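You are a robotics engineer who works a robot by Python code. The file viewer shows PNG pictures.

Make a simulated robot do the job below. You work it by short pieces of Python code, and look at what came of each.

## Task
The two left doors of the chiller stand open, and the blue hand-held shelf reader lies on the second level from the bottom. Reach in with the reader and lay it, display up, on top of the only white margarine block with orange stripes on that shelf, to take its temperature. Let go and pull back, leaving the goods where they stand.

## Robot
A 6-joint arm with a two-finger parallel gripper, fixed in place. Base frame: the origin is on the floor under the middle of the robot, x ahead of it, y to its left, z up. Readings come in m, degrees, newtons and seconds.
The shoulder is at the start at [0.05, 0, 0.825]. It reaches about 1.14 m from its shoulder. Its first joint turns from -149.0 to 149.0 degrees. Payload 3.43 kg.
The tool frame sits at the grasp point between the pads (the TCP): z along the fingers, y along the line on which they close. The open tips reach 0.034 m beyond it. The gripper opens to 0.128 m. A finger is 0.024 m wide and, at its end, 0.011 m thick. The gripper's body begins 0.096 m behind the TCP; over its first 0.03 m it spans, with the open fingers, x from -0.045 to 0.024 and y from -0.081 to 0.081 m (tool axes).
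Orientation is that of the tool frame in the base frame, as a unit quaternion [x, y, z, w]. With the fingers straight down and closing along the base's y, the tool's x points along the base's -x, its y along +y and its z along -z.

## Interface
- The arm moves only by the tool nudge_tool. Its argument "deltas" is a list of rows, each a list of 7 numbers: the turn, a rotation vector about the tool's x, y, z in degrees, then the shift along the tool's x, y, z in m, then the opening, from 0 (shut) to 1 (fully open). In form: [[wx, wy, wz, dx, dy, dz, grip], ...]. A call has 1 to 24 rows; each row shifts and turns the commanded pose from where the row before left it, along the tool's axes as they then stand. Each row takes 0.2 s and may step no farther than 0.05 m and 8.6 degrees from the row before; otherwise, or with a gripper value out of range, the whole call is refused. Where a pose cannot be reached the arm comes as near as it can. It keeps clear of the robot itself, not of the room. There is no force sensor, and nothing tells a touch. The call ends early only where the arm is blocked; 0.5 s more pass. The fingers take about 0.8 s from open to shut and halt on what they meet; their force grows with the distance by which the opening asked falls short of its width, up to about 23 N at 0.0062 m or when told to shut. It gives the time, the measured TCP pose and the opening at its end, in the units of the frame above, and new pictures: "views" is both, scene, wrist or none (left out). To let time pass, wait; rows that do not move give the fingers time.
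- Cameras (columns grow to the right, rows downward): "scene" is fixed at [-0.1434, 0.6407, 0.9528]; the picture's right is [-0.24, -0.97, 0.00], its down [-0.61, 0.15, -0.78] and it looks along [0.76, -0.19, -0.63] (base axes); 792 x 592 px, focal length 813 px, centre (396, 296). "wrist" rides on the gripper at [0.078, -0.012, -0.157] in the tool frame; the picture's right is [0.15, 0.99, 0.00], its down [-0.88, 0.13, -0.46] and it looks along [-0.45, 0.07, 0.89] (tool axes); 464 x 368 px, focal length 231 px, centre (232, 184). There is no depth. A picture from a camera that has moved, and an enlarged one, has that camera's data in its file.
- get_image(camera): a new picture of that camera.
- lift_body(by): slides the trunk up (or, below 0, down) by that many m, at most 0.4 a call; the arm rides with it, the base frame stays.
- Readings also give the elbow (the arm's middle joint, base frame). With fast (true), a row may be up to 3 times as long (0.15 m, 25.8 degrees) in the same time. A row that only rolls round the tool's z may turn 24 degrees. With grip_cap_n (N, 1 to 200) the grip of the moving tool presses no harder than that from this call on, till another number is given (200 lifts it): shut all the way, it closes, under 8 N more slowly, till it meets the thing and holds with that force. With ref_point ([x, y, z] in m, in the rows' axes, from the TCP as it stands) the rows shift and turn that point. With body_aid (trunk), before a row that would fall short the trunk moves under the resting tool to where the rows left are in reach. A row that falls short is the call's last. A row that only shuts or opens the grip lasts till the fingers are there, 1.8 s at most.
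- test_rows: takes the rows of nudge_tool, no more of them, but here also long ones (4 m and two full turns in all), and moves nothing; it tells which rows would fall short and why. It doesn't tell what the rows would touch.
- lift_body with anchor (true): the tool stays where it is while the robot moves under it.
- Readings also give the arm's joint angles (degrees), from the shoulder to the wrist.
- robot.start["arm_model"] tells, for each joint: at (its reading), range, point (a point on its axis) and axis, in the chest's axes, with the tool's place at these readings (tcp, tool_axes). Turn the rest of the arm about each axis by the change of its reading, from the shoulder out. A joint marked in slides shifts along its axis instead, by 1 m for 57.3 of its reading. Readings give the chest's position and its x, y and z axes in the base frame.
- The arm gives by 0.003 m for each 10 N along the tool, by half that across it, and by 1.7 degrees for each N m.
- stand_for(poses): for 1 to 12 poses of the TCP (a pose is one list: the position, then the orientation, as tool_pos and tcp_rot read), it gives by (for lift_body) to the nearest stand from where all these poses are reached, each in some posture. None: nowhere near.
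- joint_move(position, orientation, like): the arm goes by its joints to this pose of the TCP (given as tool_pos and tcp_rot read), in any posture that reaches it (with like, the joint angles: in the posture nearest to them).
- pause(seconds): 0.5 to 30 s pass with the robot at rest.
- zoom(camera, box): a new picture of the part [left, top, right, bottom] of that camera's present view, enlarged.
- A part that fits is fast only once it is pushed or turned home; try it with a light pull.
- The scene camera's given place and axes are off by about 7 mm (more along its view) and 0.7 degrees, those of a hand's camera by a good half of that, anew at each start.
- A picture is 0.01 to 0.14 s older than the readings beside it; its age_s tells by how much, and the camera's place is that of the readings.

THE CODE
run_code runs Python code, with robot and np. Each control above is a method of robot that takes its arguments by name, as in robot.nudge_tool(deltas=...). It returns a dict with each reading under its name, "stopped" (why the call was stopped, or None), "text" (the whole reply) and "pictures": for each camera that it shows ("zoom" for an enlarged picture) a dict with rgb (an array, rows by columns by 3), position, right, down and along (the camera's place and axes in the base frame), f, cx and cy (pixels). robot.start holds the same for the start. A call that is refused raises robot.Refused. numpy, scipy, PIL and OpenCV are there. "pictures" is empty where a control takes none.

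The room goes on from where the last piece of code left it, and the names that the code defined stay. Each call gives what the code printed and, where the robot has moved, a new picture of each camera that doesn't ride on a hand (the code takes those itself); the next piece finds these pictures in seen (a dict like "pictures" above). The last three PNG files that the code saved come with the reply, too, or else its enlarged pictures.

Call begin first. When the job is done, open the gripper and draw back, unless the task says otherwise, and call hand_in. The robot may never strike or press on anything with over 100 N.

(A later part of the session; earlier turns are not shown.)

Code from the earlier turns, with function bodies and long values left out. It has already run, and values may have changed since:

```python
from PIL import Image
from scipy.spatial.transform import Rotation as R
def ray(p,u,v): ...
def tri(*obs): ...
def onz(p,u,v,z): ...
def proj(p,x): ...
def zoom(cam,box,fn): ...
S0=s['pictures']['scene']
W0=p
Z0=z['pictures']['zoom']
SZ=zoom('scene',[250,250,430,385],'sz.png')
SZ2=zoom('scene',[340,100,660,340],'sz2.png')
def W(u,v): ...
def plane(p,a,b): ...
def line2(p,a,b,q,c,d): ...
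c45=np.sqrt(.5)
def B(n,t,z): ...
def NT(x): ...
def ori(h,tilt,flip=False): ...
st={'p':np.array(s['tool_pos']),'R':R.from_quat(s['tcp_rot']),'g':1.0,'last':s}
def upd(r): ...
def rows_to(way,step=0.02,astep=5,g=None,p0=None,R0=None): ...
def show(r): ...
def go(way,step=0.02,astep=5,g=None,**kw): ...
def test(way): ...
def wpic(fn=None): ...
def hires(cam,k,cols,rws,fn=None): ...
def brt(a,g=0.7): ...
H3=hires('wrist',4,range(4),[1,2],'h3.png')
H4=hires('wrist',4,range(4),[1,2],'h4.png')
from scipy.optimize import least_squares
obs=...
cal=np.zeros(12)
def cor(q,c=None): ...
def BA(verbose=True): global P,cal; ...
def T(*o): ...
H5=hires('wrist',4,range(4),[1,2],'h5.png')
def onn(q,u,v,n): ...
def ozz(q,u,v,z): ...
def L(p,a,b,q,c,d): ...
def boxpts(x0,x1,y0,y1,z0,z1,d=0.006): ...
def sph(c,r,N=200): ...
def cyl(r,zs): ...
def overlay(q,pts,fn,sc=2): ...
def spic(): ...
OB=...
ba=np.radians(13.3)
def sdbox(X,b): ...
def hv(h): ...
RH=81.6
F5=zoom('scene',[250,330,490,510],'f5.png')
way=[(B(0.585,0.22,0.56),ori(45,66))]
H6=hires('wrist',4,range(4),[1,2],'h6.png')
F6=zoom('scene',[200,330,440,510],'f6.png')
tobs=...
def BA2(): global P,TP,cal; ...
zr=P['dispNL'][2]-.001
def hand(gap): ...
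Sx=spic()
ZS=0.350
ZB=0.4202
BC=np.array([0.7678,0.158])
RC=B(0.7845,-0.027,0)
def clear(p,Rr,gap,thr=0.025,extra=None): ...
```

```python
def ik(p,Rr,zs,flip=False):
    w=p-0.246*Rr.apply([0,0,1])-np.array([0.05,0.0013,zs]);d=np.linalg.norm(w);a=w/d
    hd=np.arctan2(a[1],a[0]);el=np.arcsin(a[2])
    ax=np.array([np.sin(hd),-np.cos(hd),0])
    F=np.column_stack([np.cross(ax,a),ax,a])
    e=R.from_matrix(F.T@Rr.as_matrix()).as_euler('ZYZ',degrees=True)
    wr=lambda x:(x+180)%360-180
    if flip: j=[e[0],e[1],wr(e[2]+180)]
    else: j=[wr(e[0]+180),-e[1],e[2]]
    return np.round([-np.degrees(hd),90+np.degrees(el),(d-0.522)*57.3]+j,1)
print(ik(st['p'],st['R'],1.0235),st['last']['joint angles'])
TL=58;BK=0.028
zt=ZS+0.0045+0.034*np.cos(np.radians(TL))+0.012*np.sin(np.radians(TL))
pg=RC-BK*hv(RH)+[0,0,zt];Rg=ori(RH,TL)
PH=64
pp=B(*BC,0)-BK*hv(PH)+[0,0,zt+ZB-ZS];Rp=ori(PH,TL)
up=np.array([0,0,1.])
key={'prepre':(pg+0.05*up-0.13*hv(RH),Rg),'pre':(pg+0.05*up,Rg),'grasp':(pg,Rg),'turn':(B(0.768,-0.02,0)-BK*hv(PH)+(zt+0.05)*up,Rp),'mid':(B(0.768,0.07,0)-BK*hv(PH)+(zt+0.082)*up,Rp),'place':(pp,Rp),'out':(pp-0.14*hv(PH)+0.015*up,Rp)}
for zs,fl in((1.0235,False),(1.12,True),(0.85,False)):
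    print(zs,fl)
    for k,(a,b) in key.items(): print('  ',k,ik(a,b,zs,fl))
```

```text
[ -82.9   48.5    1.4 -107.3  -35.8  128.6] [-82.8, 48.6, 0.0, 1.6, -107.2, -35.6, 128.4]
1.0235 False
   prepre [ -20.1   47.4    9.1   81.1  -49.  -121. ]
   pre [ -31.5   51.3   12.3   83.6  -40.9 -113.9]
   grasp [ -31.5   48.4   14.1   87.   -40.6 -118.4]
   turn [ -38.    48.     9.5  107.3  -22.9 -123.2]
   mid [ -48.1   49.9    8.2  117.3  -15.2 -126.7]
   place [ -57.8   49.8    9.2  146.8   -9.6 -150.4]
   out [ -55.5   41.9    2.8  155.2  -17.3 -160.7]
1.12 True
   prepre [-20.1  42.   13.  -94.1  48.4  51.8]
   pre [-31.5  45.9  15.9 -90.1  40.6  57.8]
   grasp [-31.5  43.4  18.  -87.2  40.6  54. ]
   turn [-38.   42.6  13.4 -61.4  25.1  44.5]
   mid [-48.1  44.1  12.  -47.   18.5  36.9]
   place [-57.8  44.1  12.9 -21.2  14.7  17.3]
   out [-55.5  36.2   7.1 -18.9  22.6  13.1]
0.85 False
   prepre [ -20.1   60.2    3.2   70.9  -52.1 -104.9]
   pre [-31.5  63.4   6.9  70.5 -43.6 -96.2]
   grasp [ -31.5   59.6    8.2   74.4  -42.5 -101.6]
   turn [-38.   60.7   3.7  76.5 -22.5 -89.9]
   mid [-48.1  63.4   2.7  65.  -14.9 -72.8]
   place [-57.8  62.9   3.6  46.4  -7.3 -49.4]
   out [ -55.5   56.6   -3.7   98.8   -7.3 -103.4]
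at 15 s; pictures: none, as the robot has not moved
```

```python
wc=B(0.40,0.05,0.62);hd=np.degrees(np.arctan2(wc[1]-0.0013,wc[0]-0.05))
def at_wrist(w,Rr): return (w+0.246*Rr.apply([0,0,1]),Rr)
PA=at_wrist(wc,ori(hd,28));PB=at_wrist(wc,ori(hd,58))
mid=at_wrist(B(0.38,0.2,0.66),ori(45,35))
for a in (mid,PA): print(NT(a[0]),ik(*a,1.0235),clear(*a,.128,0.06))
print(NT(PB[0]),ik(*PB,1.0235,True),clear(*PB,.128,0.06))
test([mid,PA]);go([mid,PA])
```

```text
[0.5211 0.2    0.4585] [-79.3  48.9   1.7 -46.6 -26.4  72.7] []
[0.5125 0.0761 0.4028] [-58.1  42.8   1.6   0.  -14.8   0. ] []
[0.6032 0.0972 0.4896] [-58.1  42.8   1.6  -0.   15.2   0. ] []
every row is in reach
stop None pos [0.3088, 0.4195, 0.403] ntz [0.515  0.0783 0.403 ] gap 0.1283 J [-58.3, 43.1, 0.0, 1.7, 0.1, -15.0, -0.2] chest z 1.0225 t 18.4
err [0.0002 0.0033 0.0002] 0.42409586362504254
at 18 s; pictures: scene
```

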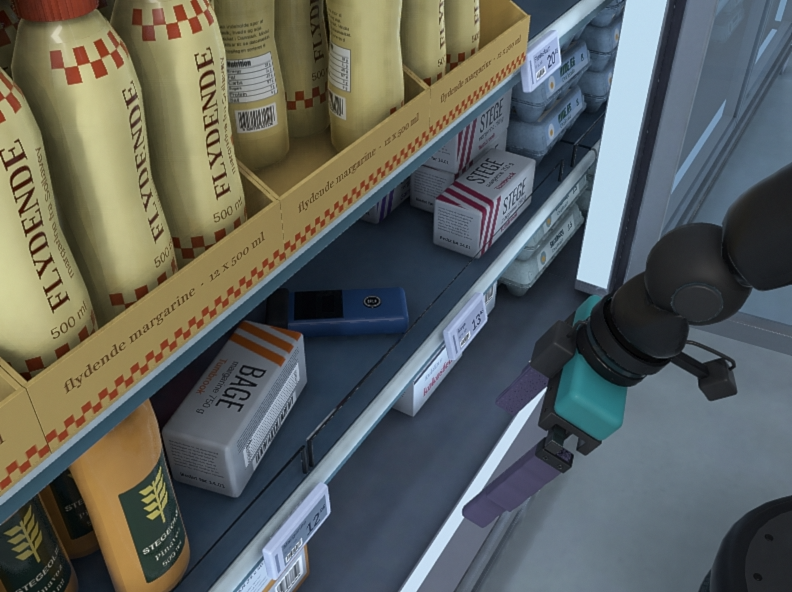

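```python
r=robot.joint_move(position=[float(a) for a in PB[0]],orientation=[float(a) for a in PB[1].as_quat()],like=[-58.1,42.8,0,1.6,0,15.2,0]);upd(r);show(r)
way=[(B(0.60,-0.05,0.47),ori(65,58)),(pg+0.06*up-0.17*hv(RH),Rg)]
for a in way: print(NT(a[0]),ik(*a,1.0235,True),clear(*a,.128,0.05))
test(way)
```

```text
stop None pos [0.3573, 0.4949, 0.4899] ntz [0.6026 0.0973 0.4899] gap 0.1283 J [-58.1, 43.0, 0.0, 1.7, -0.8, 14.9, 0.8] chest z 1.0225 t 20.1
[ 0.6  -0.05  0.47] [-31.7  41.8   2.6 -69.3  29.8  47.3] []
[ 0.6255 -0.1451  0.4427] [ -15.9   47.     7.9 -101.    51.9   57.8] [(0.025, 'fingR', 'pane'), (0.033, 'fingR', 'stege')]
every row is in reach
at 20 s; pictures: scene
```

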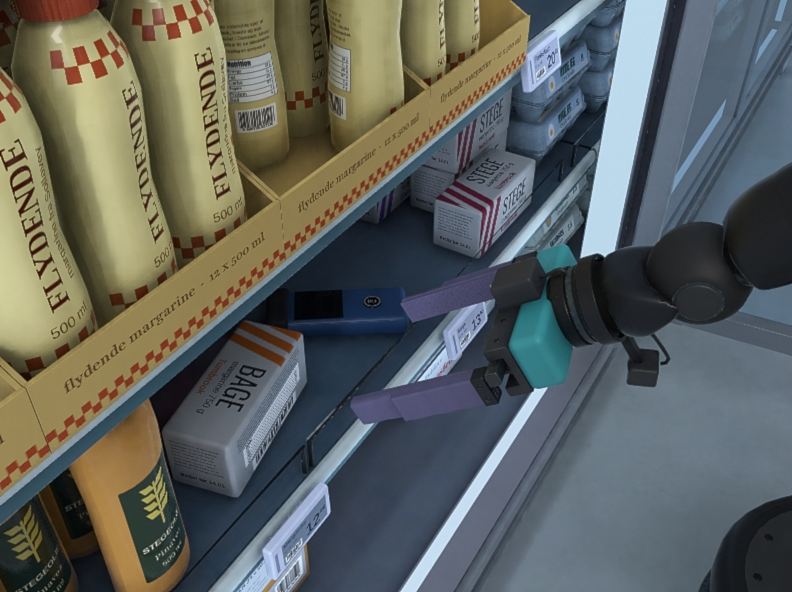

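```python
way=[(B(0.60,-0.05,0.47),ori(65,58)),(pg+0.055*up-0.12*hv(RH),Rg)]
def pathclear(way,gap,extra=None,N=6,thr=0.03):
    p0,R0=st['p'],st['R'];best={}
    for p1,R1 in way:
        rv=(R0.inv()*R1).as_rotvec()
        for f in np.linspace(0,1,N)[1:]:
            for d,a,b in clear(p0+(p1-p0)*f,R0*R.from_rotvec(rv*f),gap,thr,extra): best[(a,b)]=min(d,best.get((a,b),9))
        p0,R0=p1,R1
    return sorted((d,k) for k,d in best.items())
print(pathclear(way,0.1))
go(way,g=0.66)
H7=hires('wrist',4,range(4),[0,1,2],'h7.png')
```

```text
[]
stop None pos [0.5514, 0.389, 0.4359] ntz [ 0.665  -0.1148  0.4359] gap 0.0848 J [-21.3, 48.0, 0.0, 9.2, -98.6, 48.1, 60.1] chest z 1.0225 t 23.1
err [-0.0008 -0.0002 -0.0018] 0.1132473276732128
at 23 s; pictures: scene, h7.png
```

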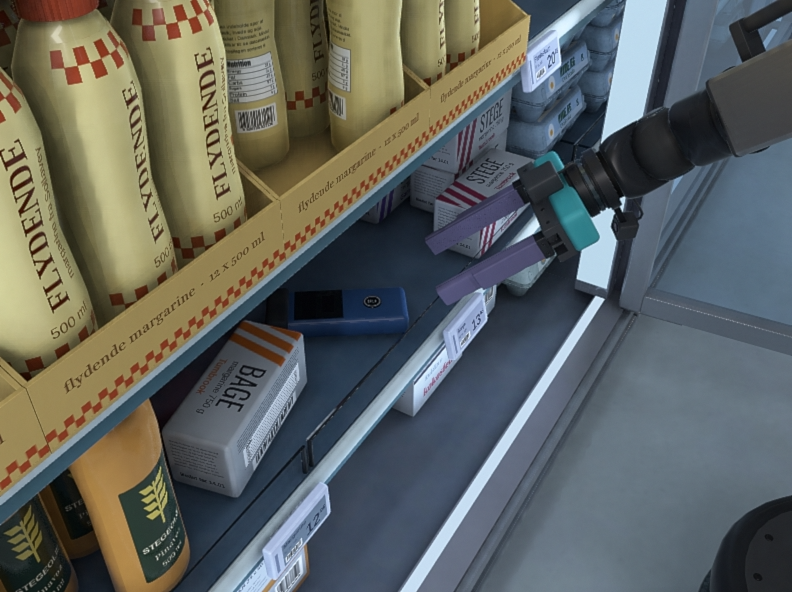

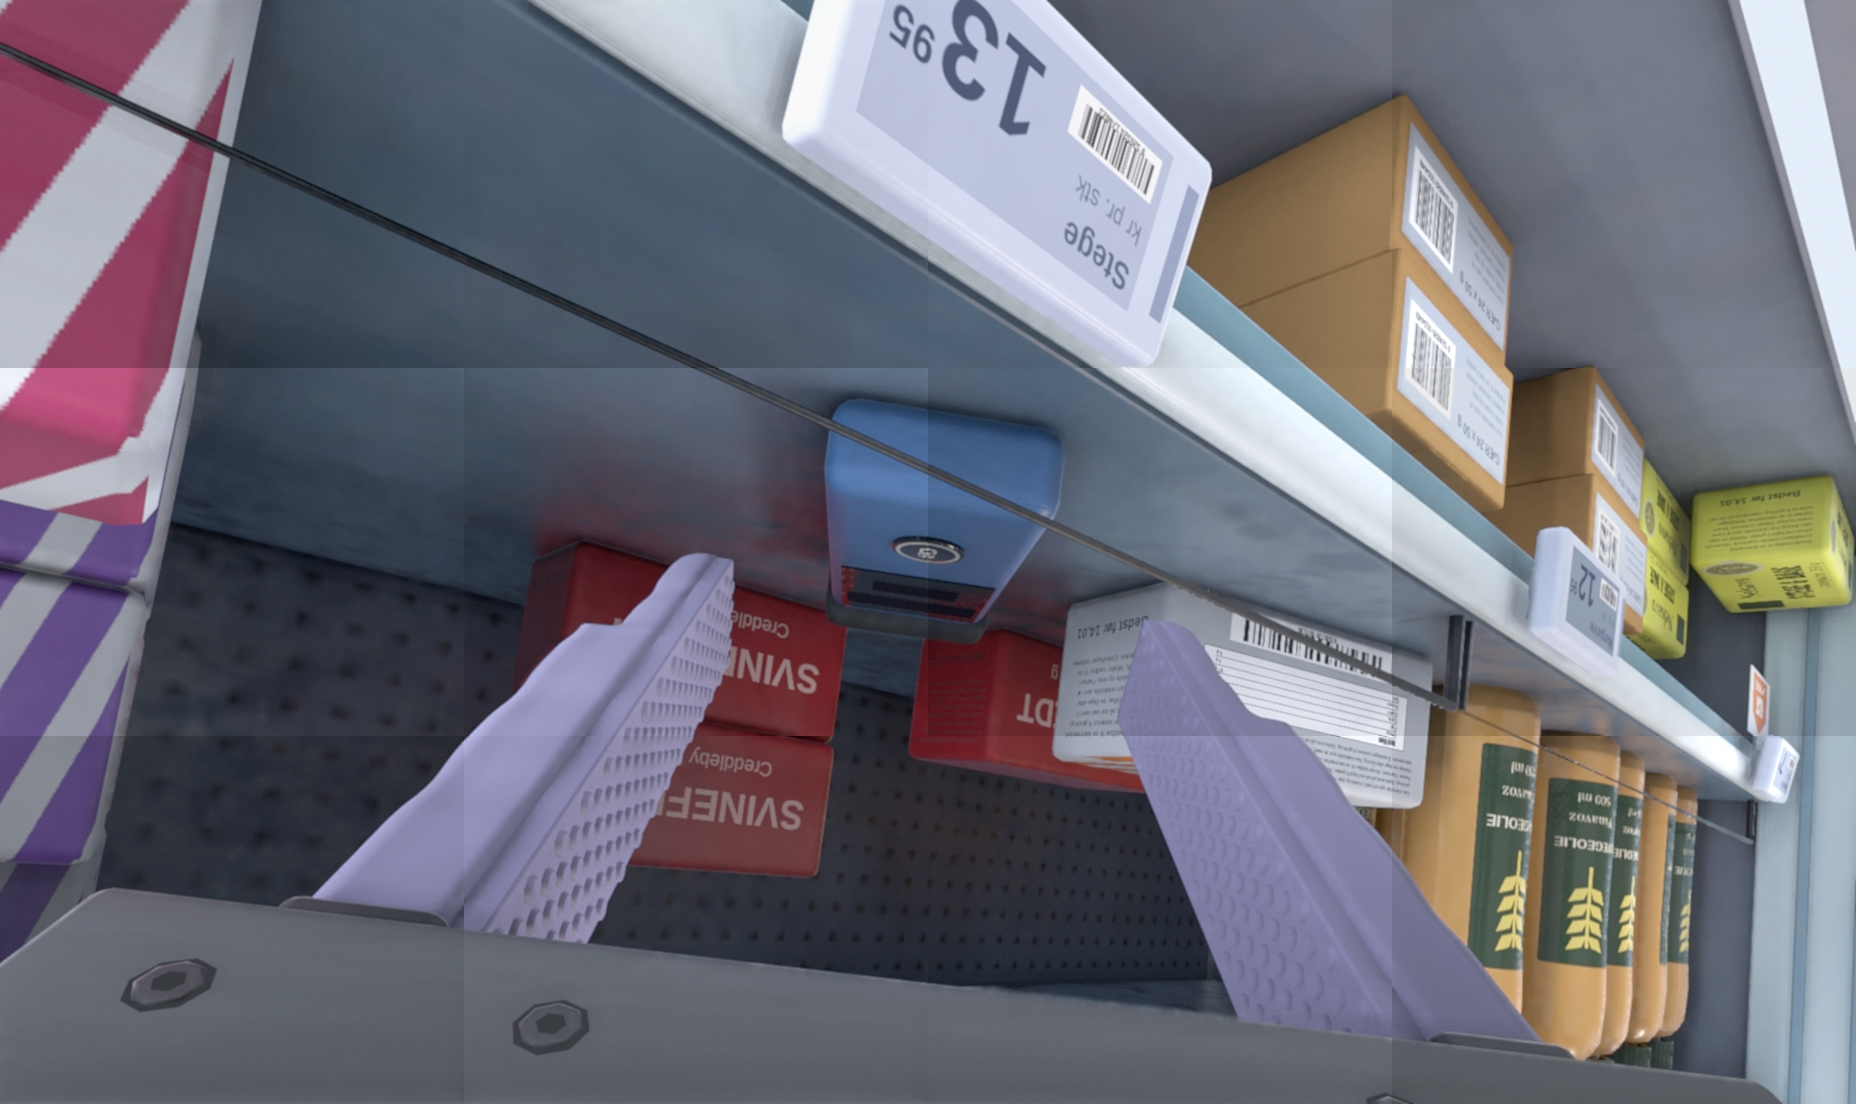

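```python
print(proj(cor(H7),P['button']),proj(cor(H7),P['labTN']),proj(cor(H7),P['tag13']))
obs['button'].append((H7,928,551));obs['labTN'].append((H7,1404,751));obs['labBN'].append((H7,1407,689));obs['labBF'].append((H7,1205,645));obs['yeast'].append((H7,1406,277));obs['tag13'].append((H7,1188,185))
obs['dispNR'].append((H7,842,567));obs['dispNL'].append((H7,997,589))
BA2()
zr=P['dispNL'][2]-.001
print('reader',[ozz(H3,u,v,zr) for u,v in [(795,305),(935,272),(1083,452),(957,478),(972,503),(1103,484)]])
print('H7 rear',[ozz(H7,u,v,zr-.003) for u,v in [(825,475),(1060,505)]])
print('pane',L(Z0,(414,442),(780,40),H7,(0,45),(1440,703)), [onn(H7,u,v,P['railTa'][0]*c45+P['railTa'][1]*c45) for u,v in[(0,45),(830,424),(1200,594)]])
```

```text
[924.6663 546.5778] [1402.6498  751.6013] [1192.6247  189.3105]
cal [-0.0097  0.0012  0.0148] [-0.3733 -0.5461  0.0028] [-0.0069  0.0005  0.0048] [ 0.2591 -0.1082 -0.2953] [ 0.0116  0.0653  0.0347  0.0244  0.0532  0.0294 -0.1063]
button [0.5687 0.4899 0.378 ] [ 0.7485 -0.0558  0.378 ] [2.1, 0.8, 4.7, 0.6, 2.1, 0.8]
dispNL [0.5485 0.5274 0.3776] [ 0.7608 -0.0149  0.3776] [1.1, 1.3, 5.2, 0.8, 1.5]
dispNR [0.5994 0.5193 0.3776] [ 0.791  -0.0566  0.3776] [4.2, 0.6, 2.5, 1.2, 1.3]
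dispFL [0.5574 0.5824 0.3778] [0.806  0.0177 0.3778] [1.1, 0.8, 7.4, 1.7, 1.6]
dispFR [0.6076 0.5745 0.379 ] [ 0.8358 -0.0234  0.379 ] [1.4, 6.5, 1.3, 4.2]
stripe [0.4386 0.6102 0.4206] [0.7416 0.1214 0.4206] [1.8, 0.6, 3.2, 2.4, 1.9]
railTa [0.3682 0.5957 0.3885] [0.6815 0.1608 0.3885] [0.3, 1.5, 1.5, 0.4]
railTb [0.3622 0.6018 0.3873] [0.6817 0.1694 0.3873] [1.2, 2.0, 0.6]
railBa [0.3683 0.595  0.3499] [0.6812 0.1603 0.3499] [0.6, 1.0, 1.4]
labTF [0.4659 0.5902 0.3977] [0.7468 0.0879 0.3977] [1.1, 0.9, 3.9, 3.8, 2.0]
labBF [0.4657 0.5902 0.3738] [0.7467 0.088  0.3738] [2.3, 0.6, 4.8, 0.6, 2.7, 1.8]
labTN [0.3593 0.6572 0.3983] [0.7188 0.2107 0.3983] [1.5, 2.0, 1.4, 3.6, 5.4, 0.9]
labBN [0.3598 0.657  0.3735] [0.719  0.2101 0.3735] [1.2, 1.4, 4.8, 1.6, 1.6, 8.6]
yeast [0.3954 0.6047 0.2053] [0.7072 0.148  0.2053] [3.3, 2.1, 2.8]
yeast2 [0.193  0.8159 0.1922] [0.7133 0.4404 0.1922] [0.8, 0.7]
tag12 [0.278 0.636 0.327] [0.6463 0.2531 0.327 ] [5.8, 3.5]
tag13 [0.5169 0.3986 0.3258] [ 0.6474 -0.0837  0.3258] [2.3, 2.8, 0.2]
bot [0.2968 0.7152 0.4921] [0.7156 0.2959 0.4921] [0.6, 1.8, 3.0]
tip -1 -1 [array([-0.4,  2.4]), array([ 1.4, -0.8])]
tip 1 -1 [array([-0.3,  1.9]), array([3. , 0.9]), array([2.5, 0.1])]
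tip 1 1 [array([2.2, 3.2]), array([-1.9,  2.8])]
tip -1 1 [array([-0.3,  5.5]), array([ 1.5, -0.5])]
sa 1 1 [array([-0.2, -1.1]), array([ 0.2, -2.4])]
sb 1 1 [array([-0.4, -0.1]), array([-0.2, -3.3])]
sb 1 -1 [array([ 1. , -0.1]), array([-1. ,  4.1])]
sa 1 -1 [array([-0.9, -0.6]), array([0. , 2.1])]
reader [array([ 0.7308, -0.1   ,  0.3766]), array([ 0.7012, -0.0539,  0.3766]), array([0.8068, 0.0252, 0.3766]), array([ 0.8472, -0.0235,  0.3766]), array([ 0.8715, -0.0122,  0.3766]), array([0.8336, 0.0419, 0.3766])]
H7 rear [array([ 0.7361, -0.1019,  0.3736]), array([ 0.6968, -0.0566,  0.3736])]
pane [array([0.6824, 0.1597, 0.3869]), array([ 0.6831, -0.2075,  0.3861])] [array([ 0.6815, -0.2451,  0.3868]), array([ 0.6815, -0.136 ,  0.3869]), array([ 0.6815, -0.0147,  0.3873])]
at 23 s; pictures: none, as the robot has not moved
```

```python
RH=81.3;RC=B(0.7836,-0.0302,0);Rg=ori(RH,TL);pg=RC-BK*hv(RH)+[0,0,zt+0.0005]
way=[(pg+0.045*up,Rg),(pg+0.02*up,Rg)]
print(pathclear(way,0.085))
go(way,step=0.012)
H8=hires('wrist',4,range(4),[0,1,2],'h8.png')
G8=zoom('scene',[270,200,510,380],'g8.png');G8['cam']='scene'
```

```text
[(0.016, ('fingL', 'pane')), (0.025, ('fingL', 'shelf')), (0.025, ('fingR', 'shelf')), (0.027, ('wrist', 'tagU'))]
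stop None pos [0.5727, 0.5054, 0.405] ntz [ 0.7623 -0.0476  0.405 ] gap 0.0848 J [-31.2, 49.7, 0.0, 13.4, -94.5, 40.8, 63.7] chest z 1.0225 t 26.1
err [0.0015 0.0003 0.0018] 0.10352616934068376
at 26 s; pictures: scene, h8.png, g8.png
```

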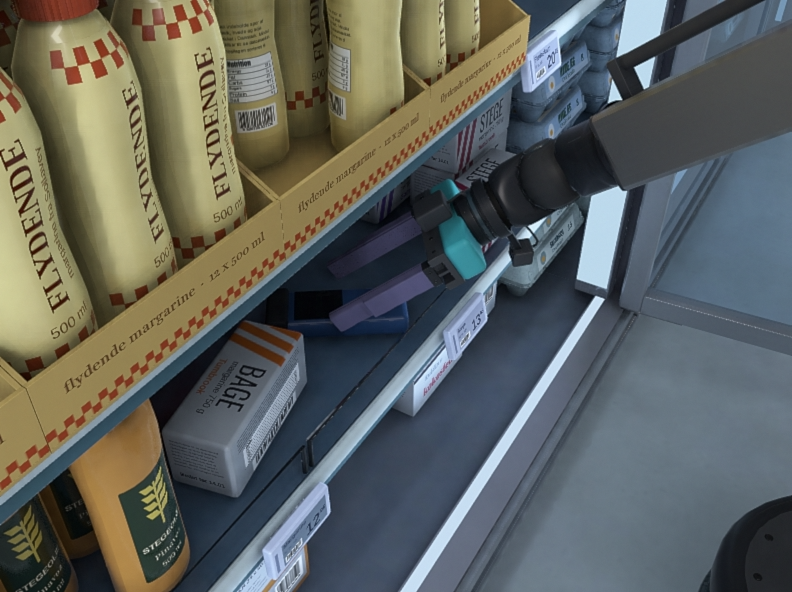

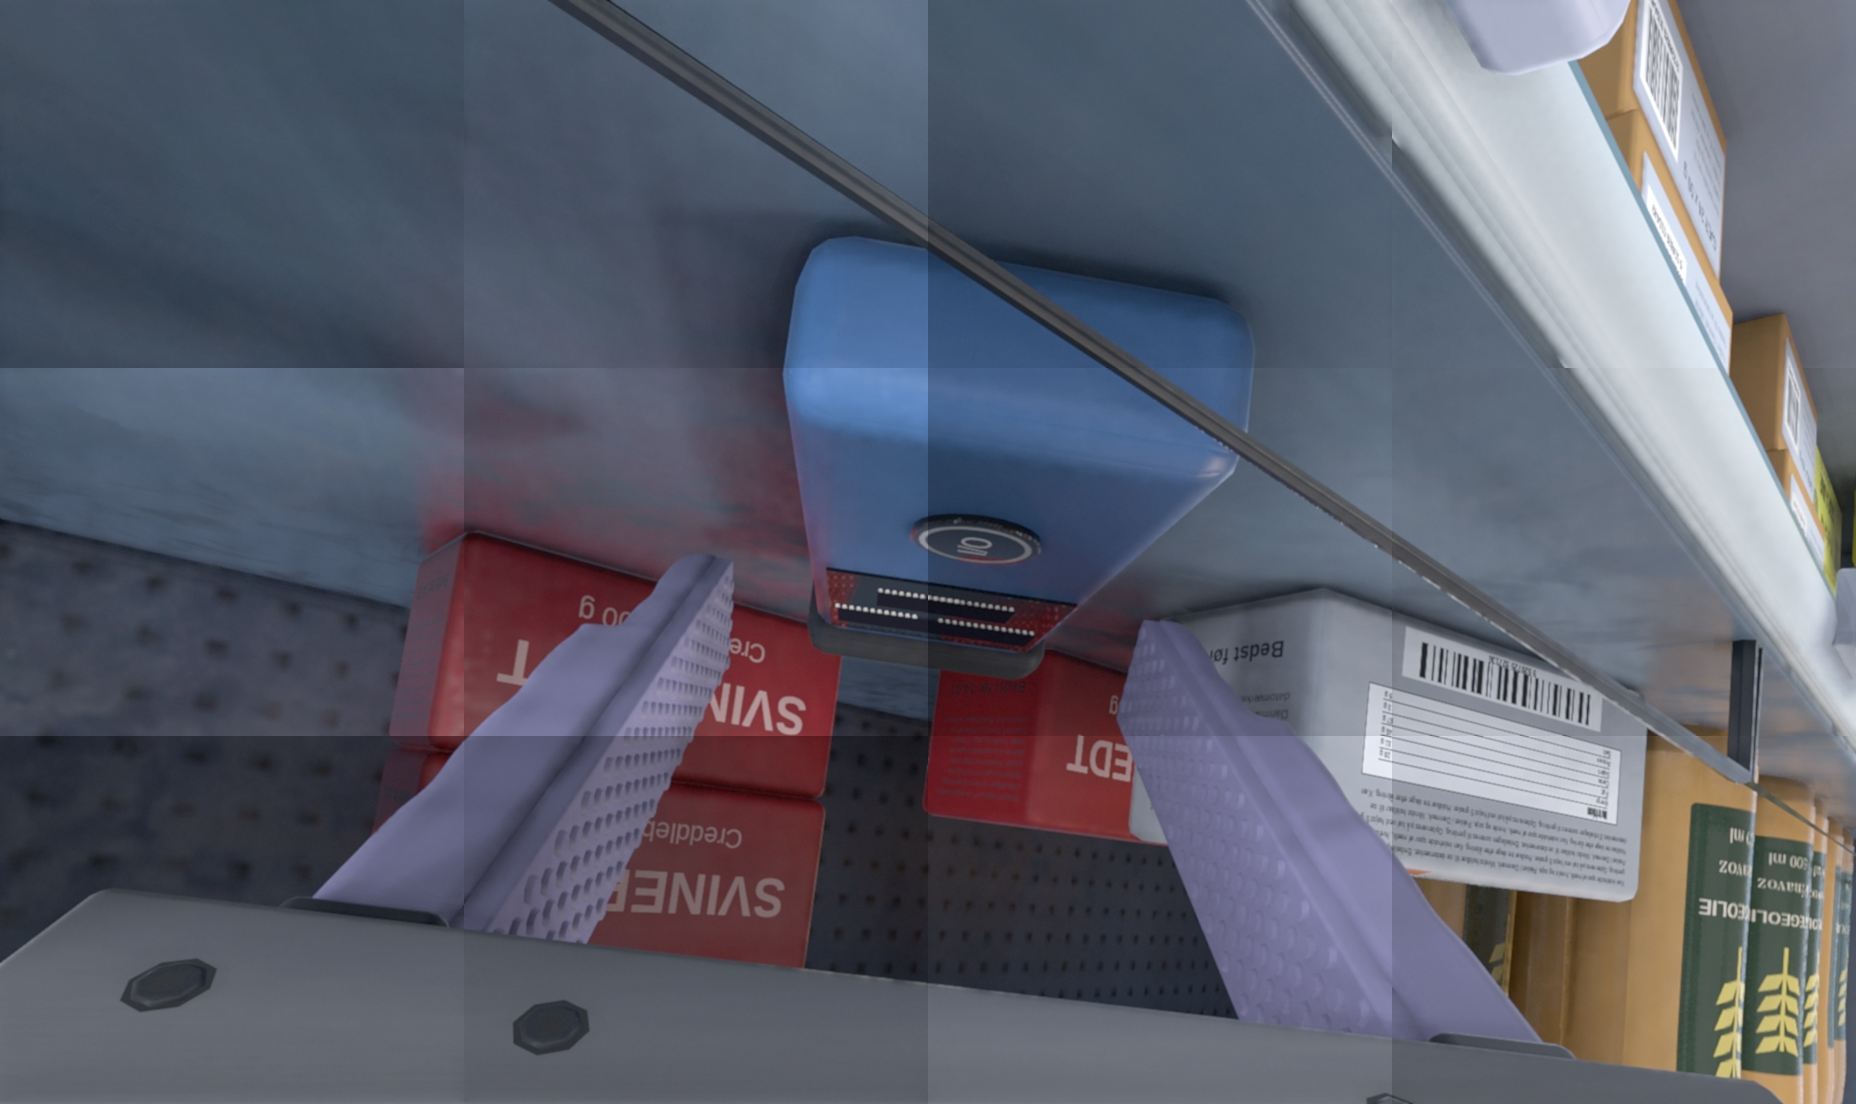

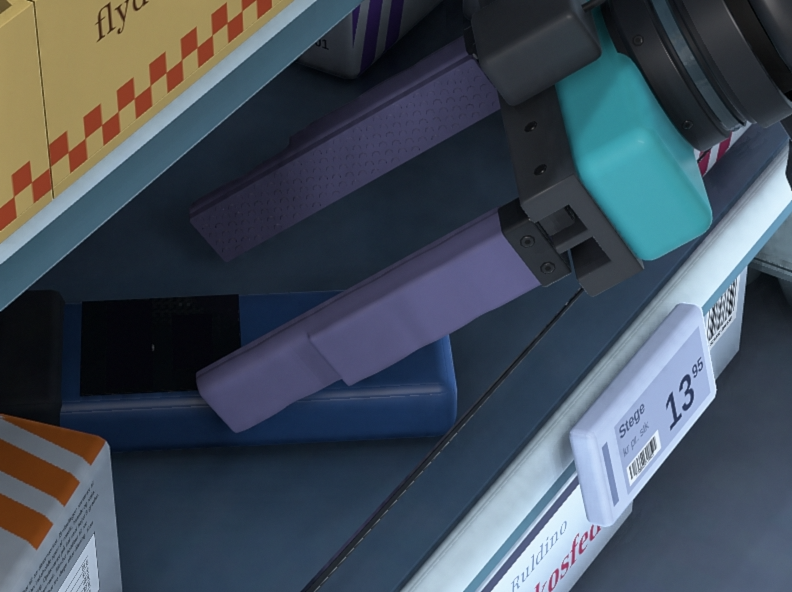

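```python
print([st['R'].inv().apply(onz(cor(H8),u,v,0.3777)-st['p']) for u,v in [(826,570),(1077,605),(976,544)]])
way=[(pg+0.0005*up,Rg)]
print(pathclear(way,0.085))
go(way,step=0.005)
H9=hires('wrist',4,range(4),[0,1,2],'h9.png')
G9=zoom('scene',[270,200,510,380],'g9.png');G9['cam']='scene'
```

```text
[array([ 0.0131, -0.0248,  0.0305]), array([0.0141, 0.0271, 0.0291]), array([0.0305, 0.0019, 0.0027])]
[(0.006, ('fingL', 'shelf')), (0.006, ('fingR', 'shelf')), (0.009, ('fingL', 'pane')), (0.025, ('body', 'pane')), (0.028, ('cam', 'tag13'))]
stop None pos [0.5696, 0.5058, 0.3838] ntz [ 0.7604 -0.0451  0.3838] gap 0.0848 J [-31.4, 48.4, 0.0, 14.1, -92.9, 40.5, 61.7] chest z 1.0225 t 27.5
err [-0.0016  0.0007  0.0001] 0.10352616934068376
at 28 s; pictures: scene, h9.png, g9.png
```

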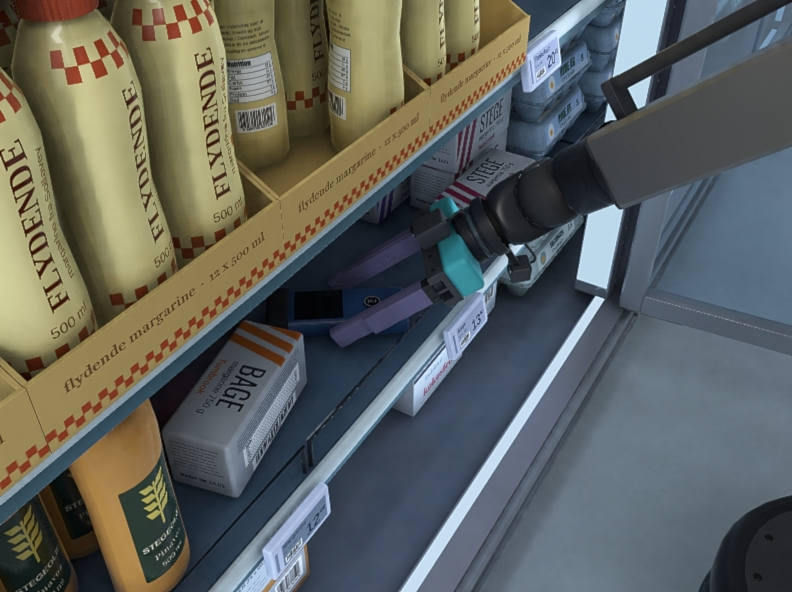

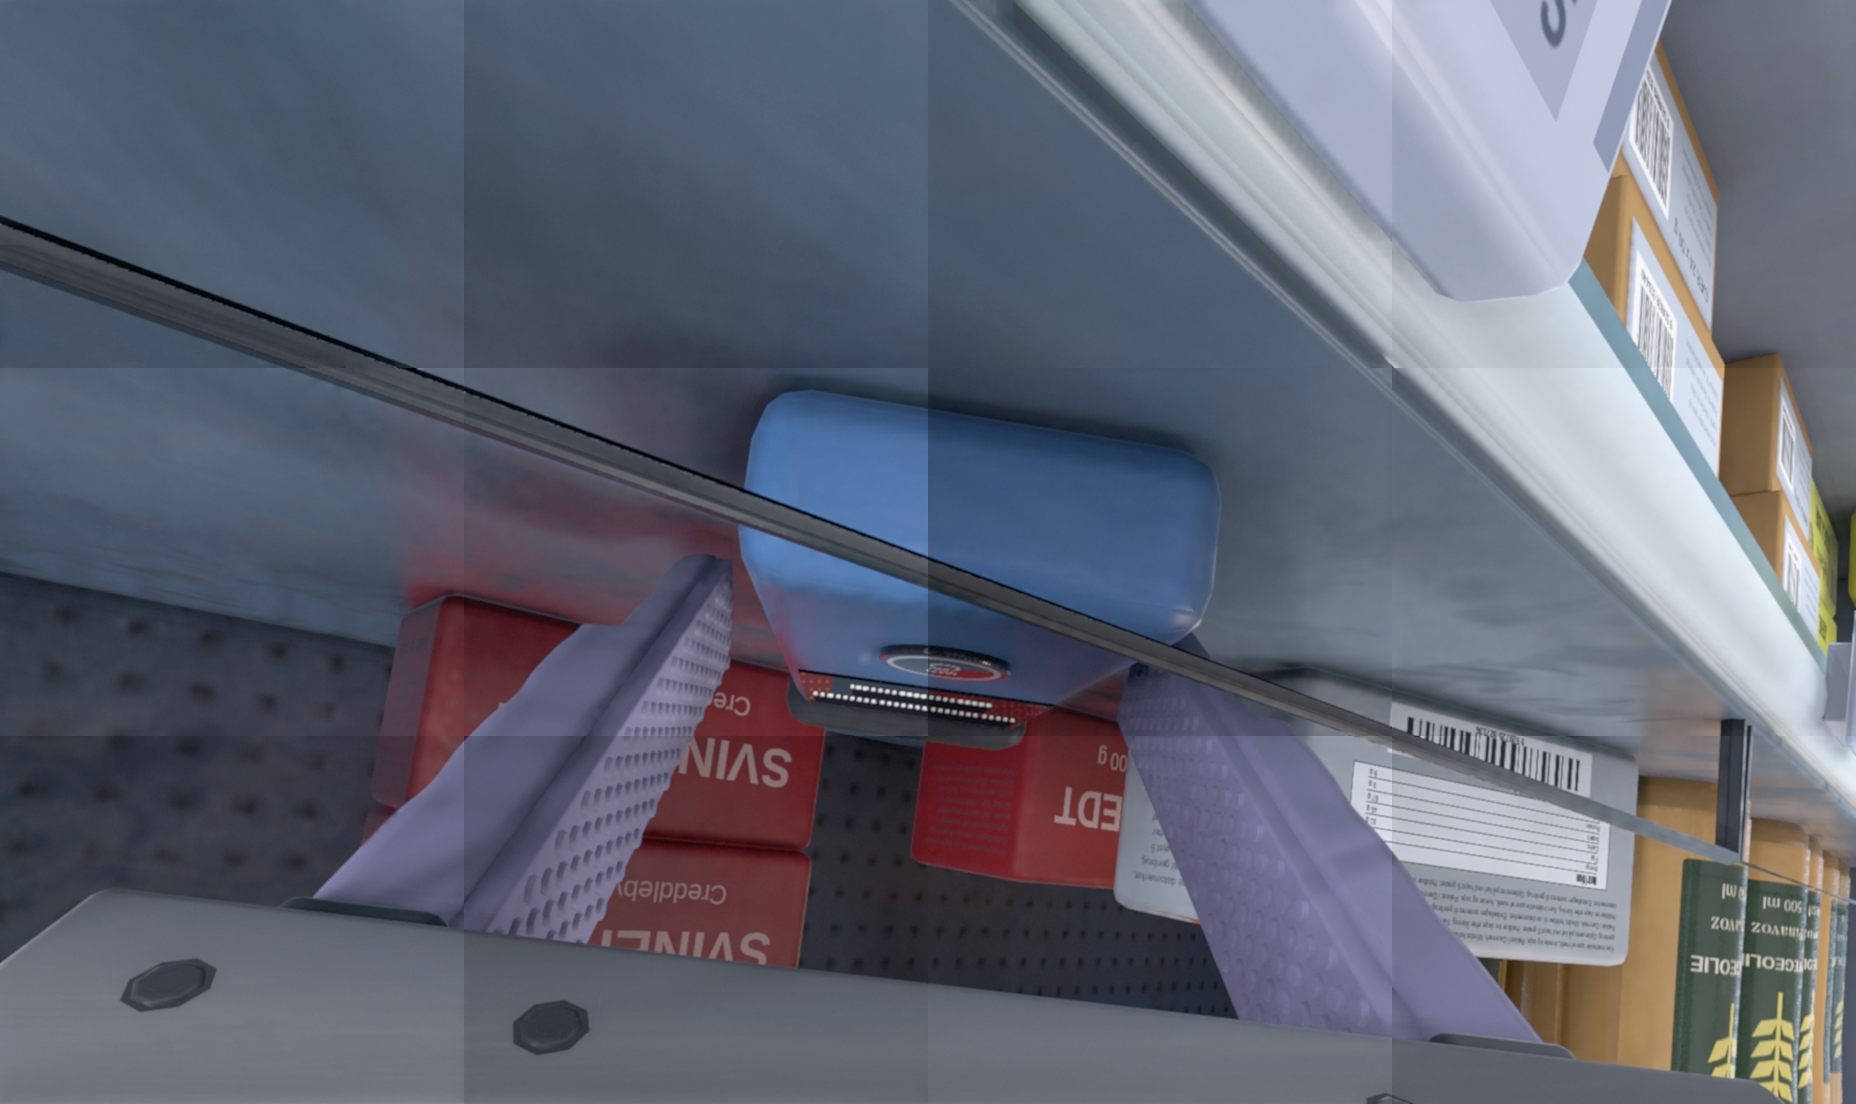

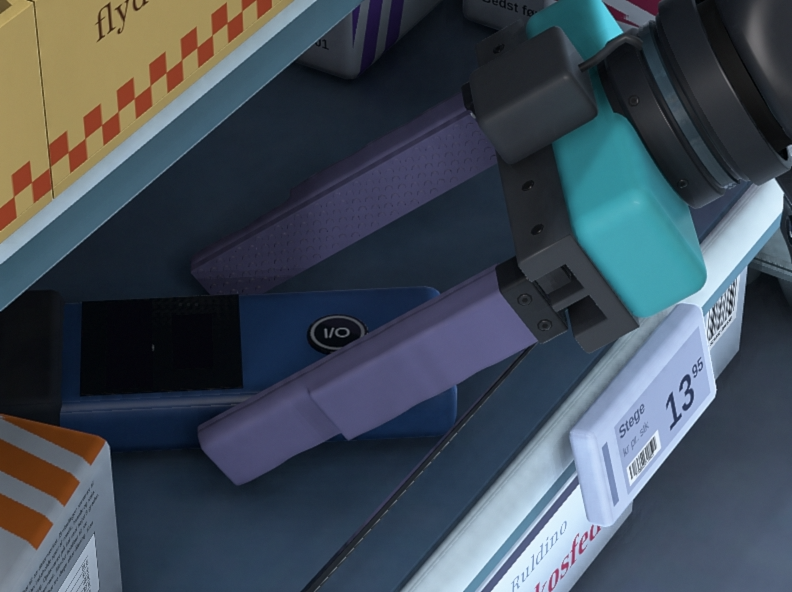

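```python
r=robot.nudge_tool(deltas=[[0,0,0,0,-0.0012,0,0.58],[0,0,0,0,0,0,0.5],[0,0,0,0,0,0,0.46],[0,0,0,0,0,0,0.42],[0,0,0,0,0,0,0.36],[0,0,0,0,0,0,0.0],[0,0,0,0,0,0,0.0]]);upd(r);show(r);st['g']=0.0
PG=st['p'].copy();RG=st['R']
K0=hires('wrist',4,[1,2],[0,1,2])
go([(PG+0.02*up,Rg)],step=0.005)
K1=hires('wrist',4,[1,2],[0,1,2])
Image.fromarray(brt(np.hstack([K0['rgb'],K1['rgb']]))).save('k.png')
G10=zoom('scene',[250,220,450,370],'g10.png');G10['cam']='scene'
```

```text
stop None pos [0.5717, 0.5031, 0.3842] ntz [ 0.76   -0.0485  0.3842] gap 0.0619 J [-31.3, 48.4, 0.0, 14.1, -93.2, 40.6, 61.8] chest z 1.0225 t 29.5
stop None pos [0.5713, 0.5041, 0.4017] ntz [ 0.7604 -0.0475  0.4017] gap 0.0619 J [-31.3, 49.5, 0.0, 13.4, -94.2, 40.7, 63.2] chest z 1.0225 t 31.0
err [-0.0004  0.001  -0.0025] 0.18306145586603245
at 31 s; pictures: scene, k.png, g10.png
```

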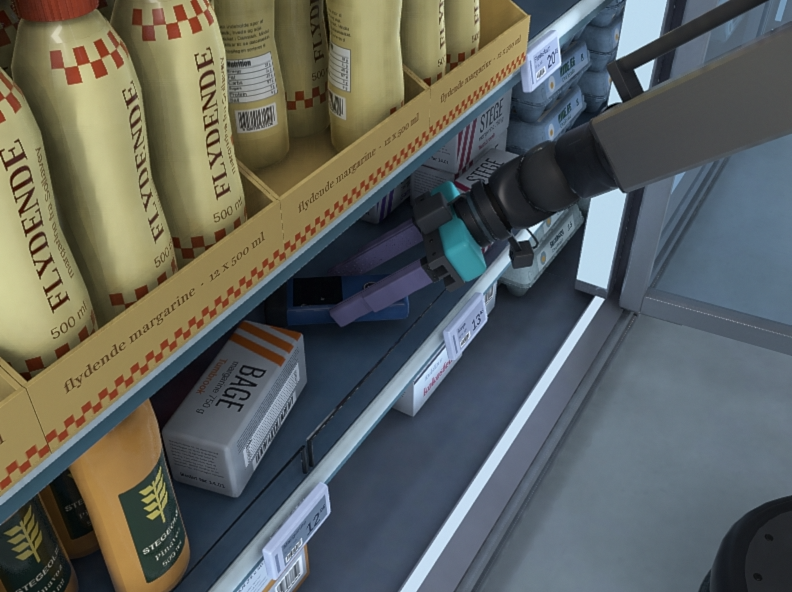

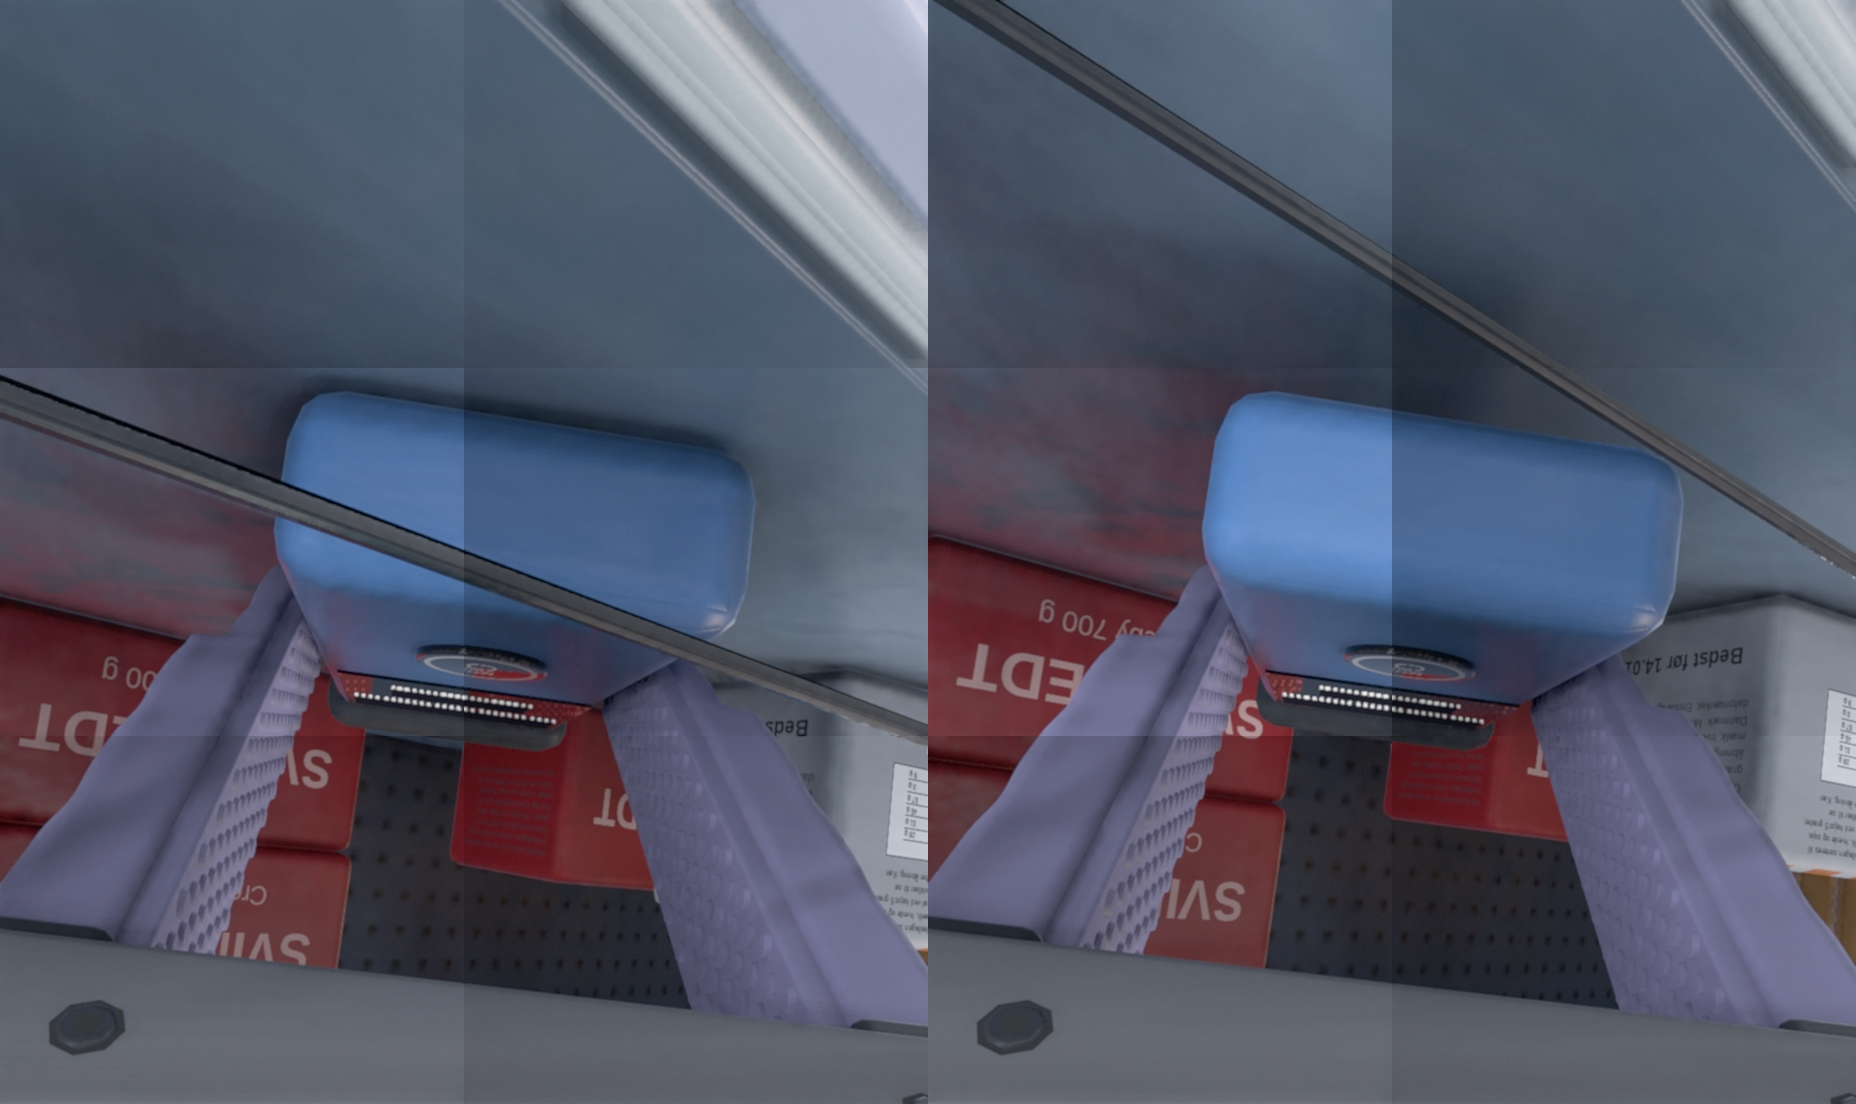

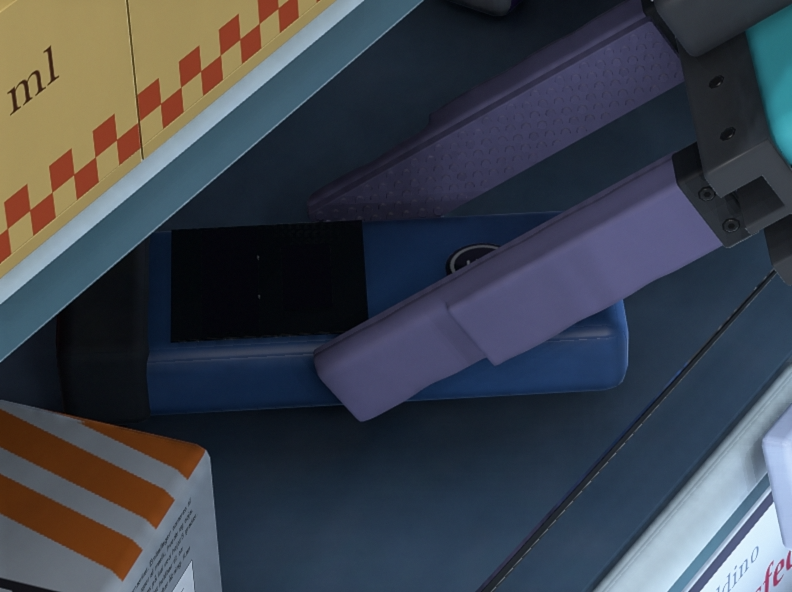

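```python
ZG=0.3835
rp=boxpts(-.084,.084,-.033,.033,0,.03)
RD=Rg.inv().apply(R.from_euler('z',RH,degrees=True).apply(rp)+BK*hv(RH)+[0,0,ZS-ZG])
def rpose(n,t,dz,h): return (B(n,t,0)-BK*hv(h)+(ZG+dz)*up,ori(h,TL))
way=[rpose(0.7836,-0.0302,0.05,RH),rpose(0.768,-0.02,0.052,PH),rpose(0.768,-0.01,0.082,PH)]
print(pathclear(way,0.062,RD))
print(pathclear(way+[rpose(*BC,0.082,PH)],0.062,RD,N=8))
test(way)
go(way,step=0.008,astep=2.5)
H11=hires('wrist',4,range(4),[0,1,2],'h11.png')
```

```text
[(0.011, ('reader', 'pane')), (0.013, ('box', 'upper')), (0.023, ('box', 'upper2')), (0.024, ('reader', 'shelf')), (0.025, ('body', 'upper')), (0.025, ('wrist', 'tagU')), (0.03, ('fingL', 'shelf')), (0.03, ('fingR', 'shelf')), (0.03, ('flange', 'upper'))]
[(0.011, ('reader', 'pane')), (0.012, ('reader', 'block')), (0.013, ('box', 'upper')), (0.016, ('reader', 'red')), (0.017, ('fingL', 'block')), (0.017, ('fingR', 'block')), (0.023, ('box', 'upper2')), (0.023, ('reader', 'shelf')), (0.025, ('body', 'upper')), (0.025, ('wrist', 'tagU')), (0.028, ('fingL', 'shelf')), (0.028, ('fingR', 'shelf')), (0.03, ('flange', 'upper'))]
every row is in reach
stop None pos [0.5373, 0.5097, 0.4669] ntz [ 0.7403 -0.0195  0.4669] gap 0.0619 J [-39.2, 50.3, 0.0, 8.3, -76.3, 21.4, 61.7] chest z 1.0225 t 34.4
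err [-0.0006 -0.0011  0.0014] 0.10987595061156841
at 34 s; pictures: scene, h11.png
```

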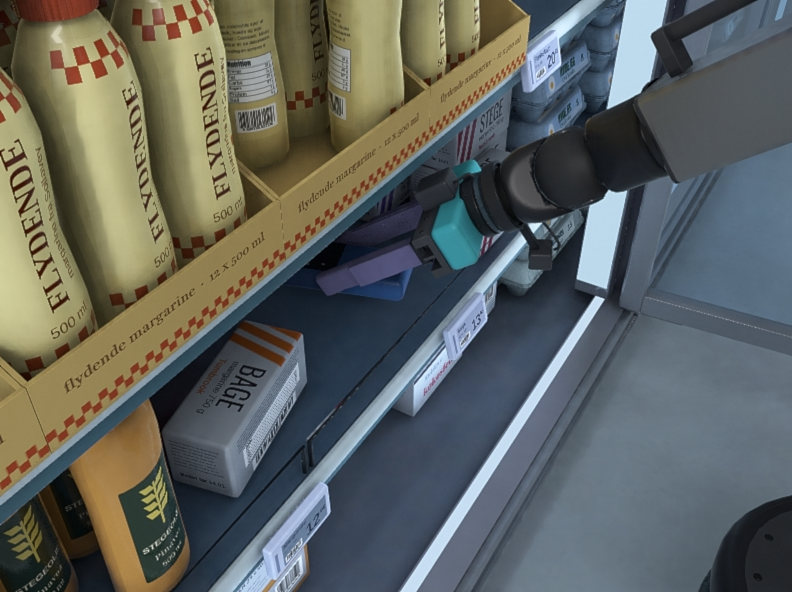

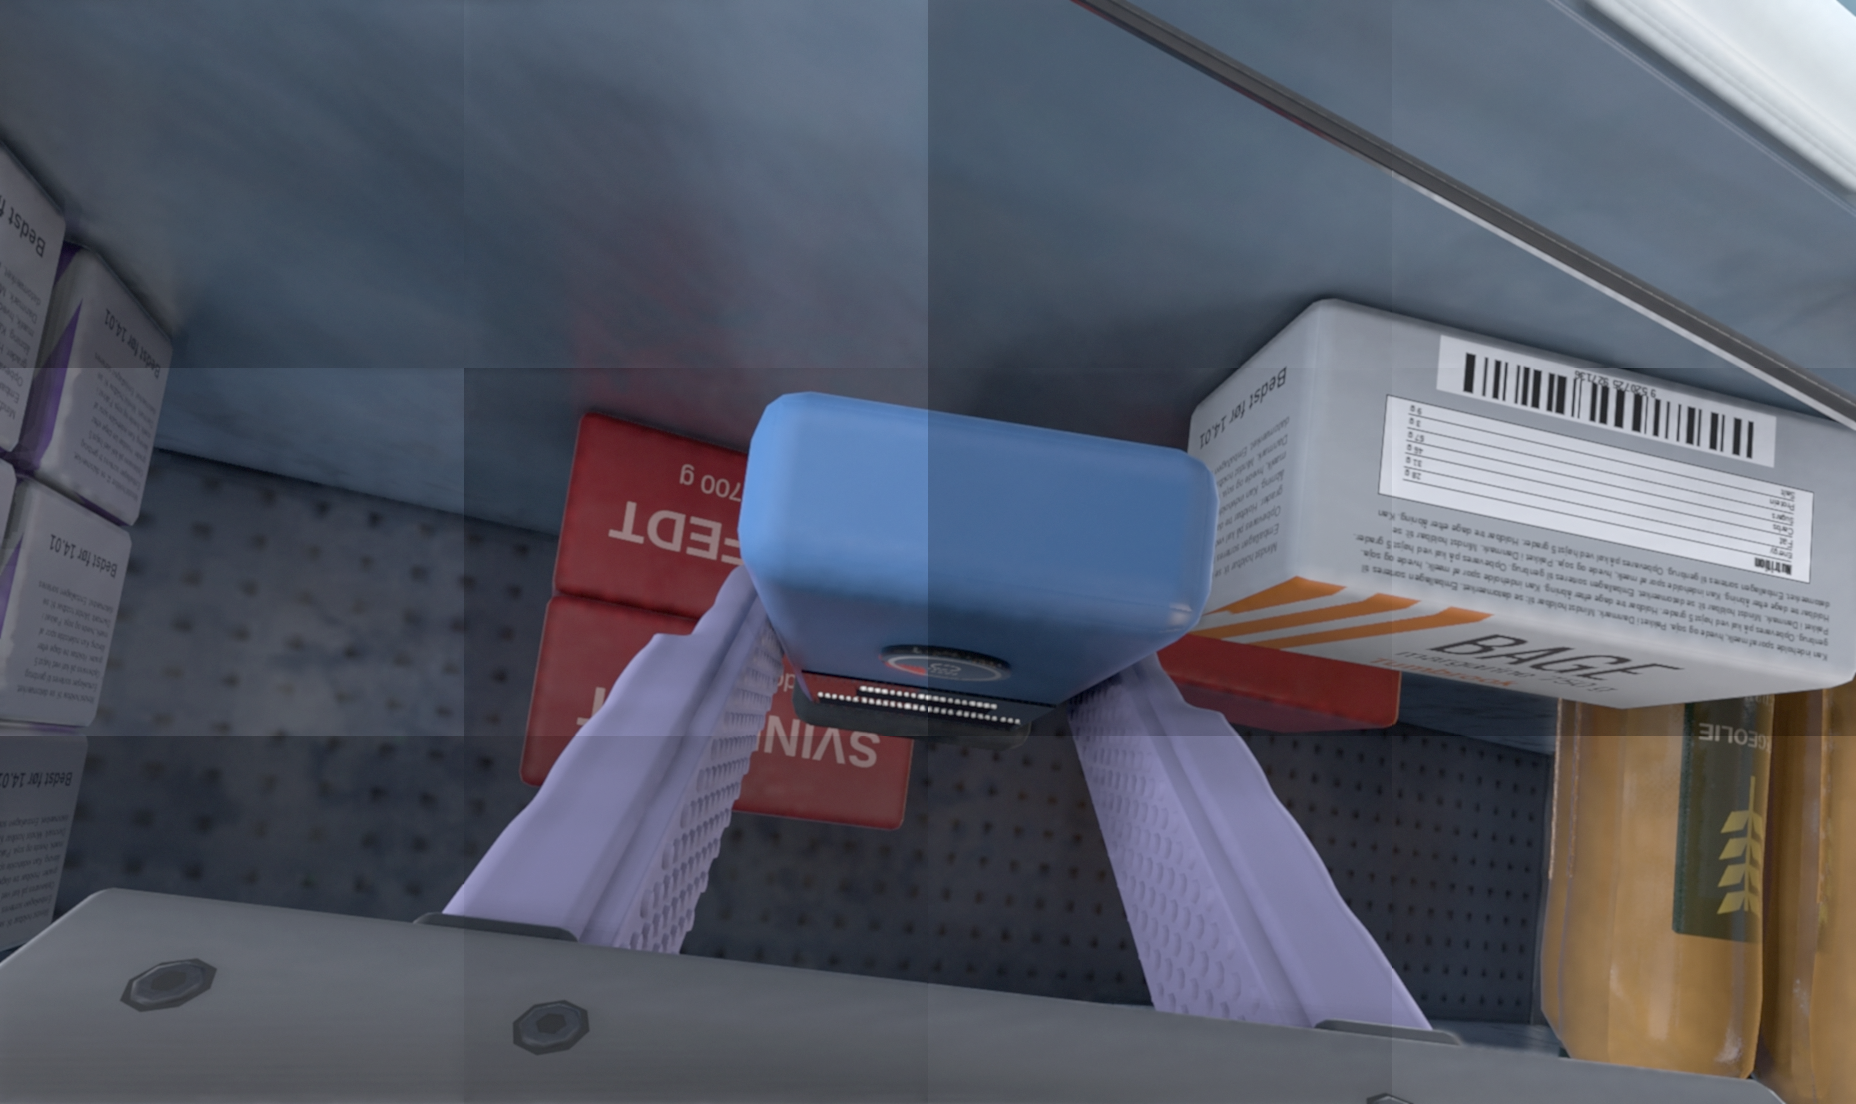

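```python
print(proj(cor(H11),P['stripe']),proj(cor(H11),P['labTF']),proj(cor(H11),P['labTN']))
print(T((H11,1492,613),(H4,754,368),(H5,667,132),(Z0,356,289)))
print([ozz(H11,u,v,0.4205) for u,v in [(1297,575),(1625,706)]])
way=[rpose(*BC,0.081,PH)]
test(way)
go(way,step=0.007)
H12=hires('wrist',4,range(4),[0,1,2],'h12.png')
G12=zoom('scene',[140,270,420,480],'g12.png');G12['cam']='scene'
```

```text
[1485.6593  612.3563] [1376.7837  492.7465] [1808.2556  586.1201]
(array([0.4373, 0.6098, 0.4214]), array([0.7404, 0.122 , 0.4214]), [0.0005, 0.0004, 0.0005, 0.0003])
[array([0.7523, 0.0713, 0.4205]), array([0.7809, 0.2448, 0.4205])]
every row is in reach
stop None pos [0.4173, 0.6313, 0.4647] ntz [0.7415 0.1513 0.4647] gap 0.0619 J [-58.1, 50.8, 0.0, 8.9, -34.4, 8.7, 31.0] chest z 1.0225 t 40.7
err [-0.0016  0.0018  0.0002] 0.10987595061156841
at 41 s; pictures: scene, h12.png, g12.png
```

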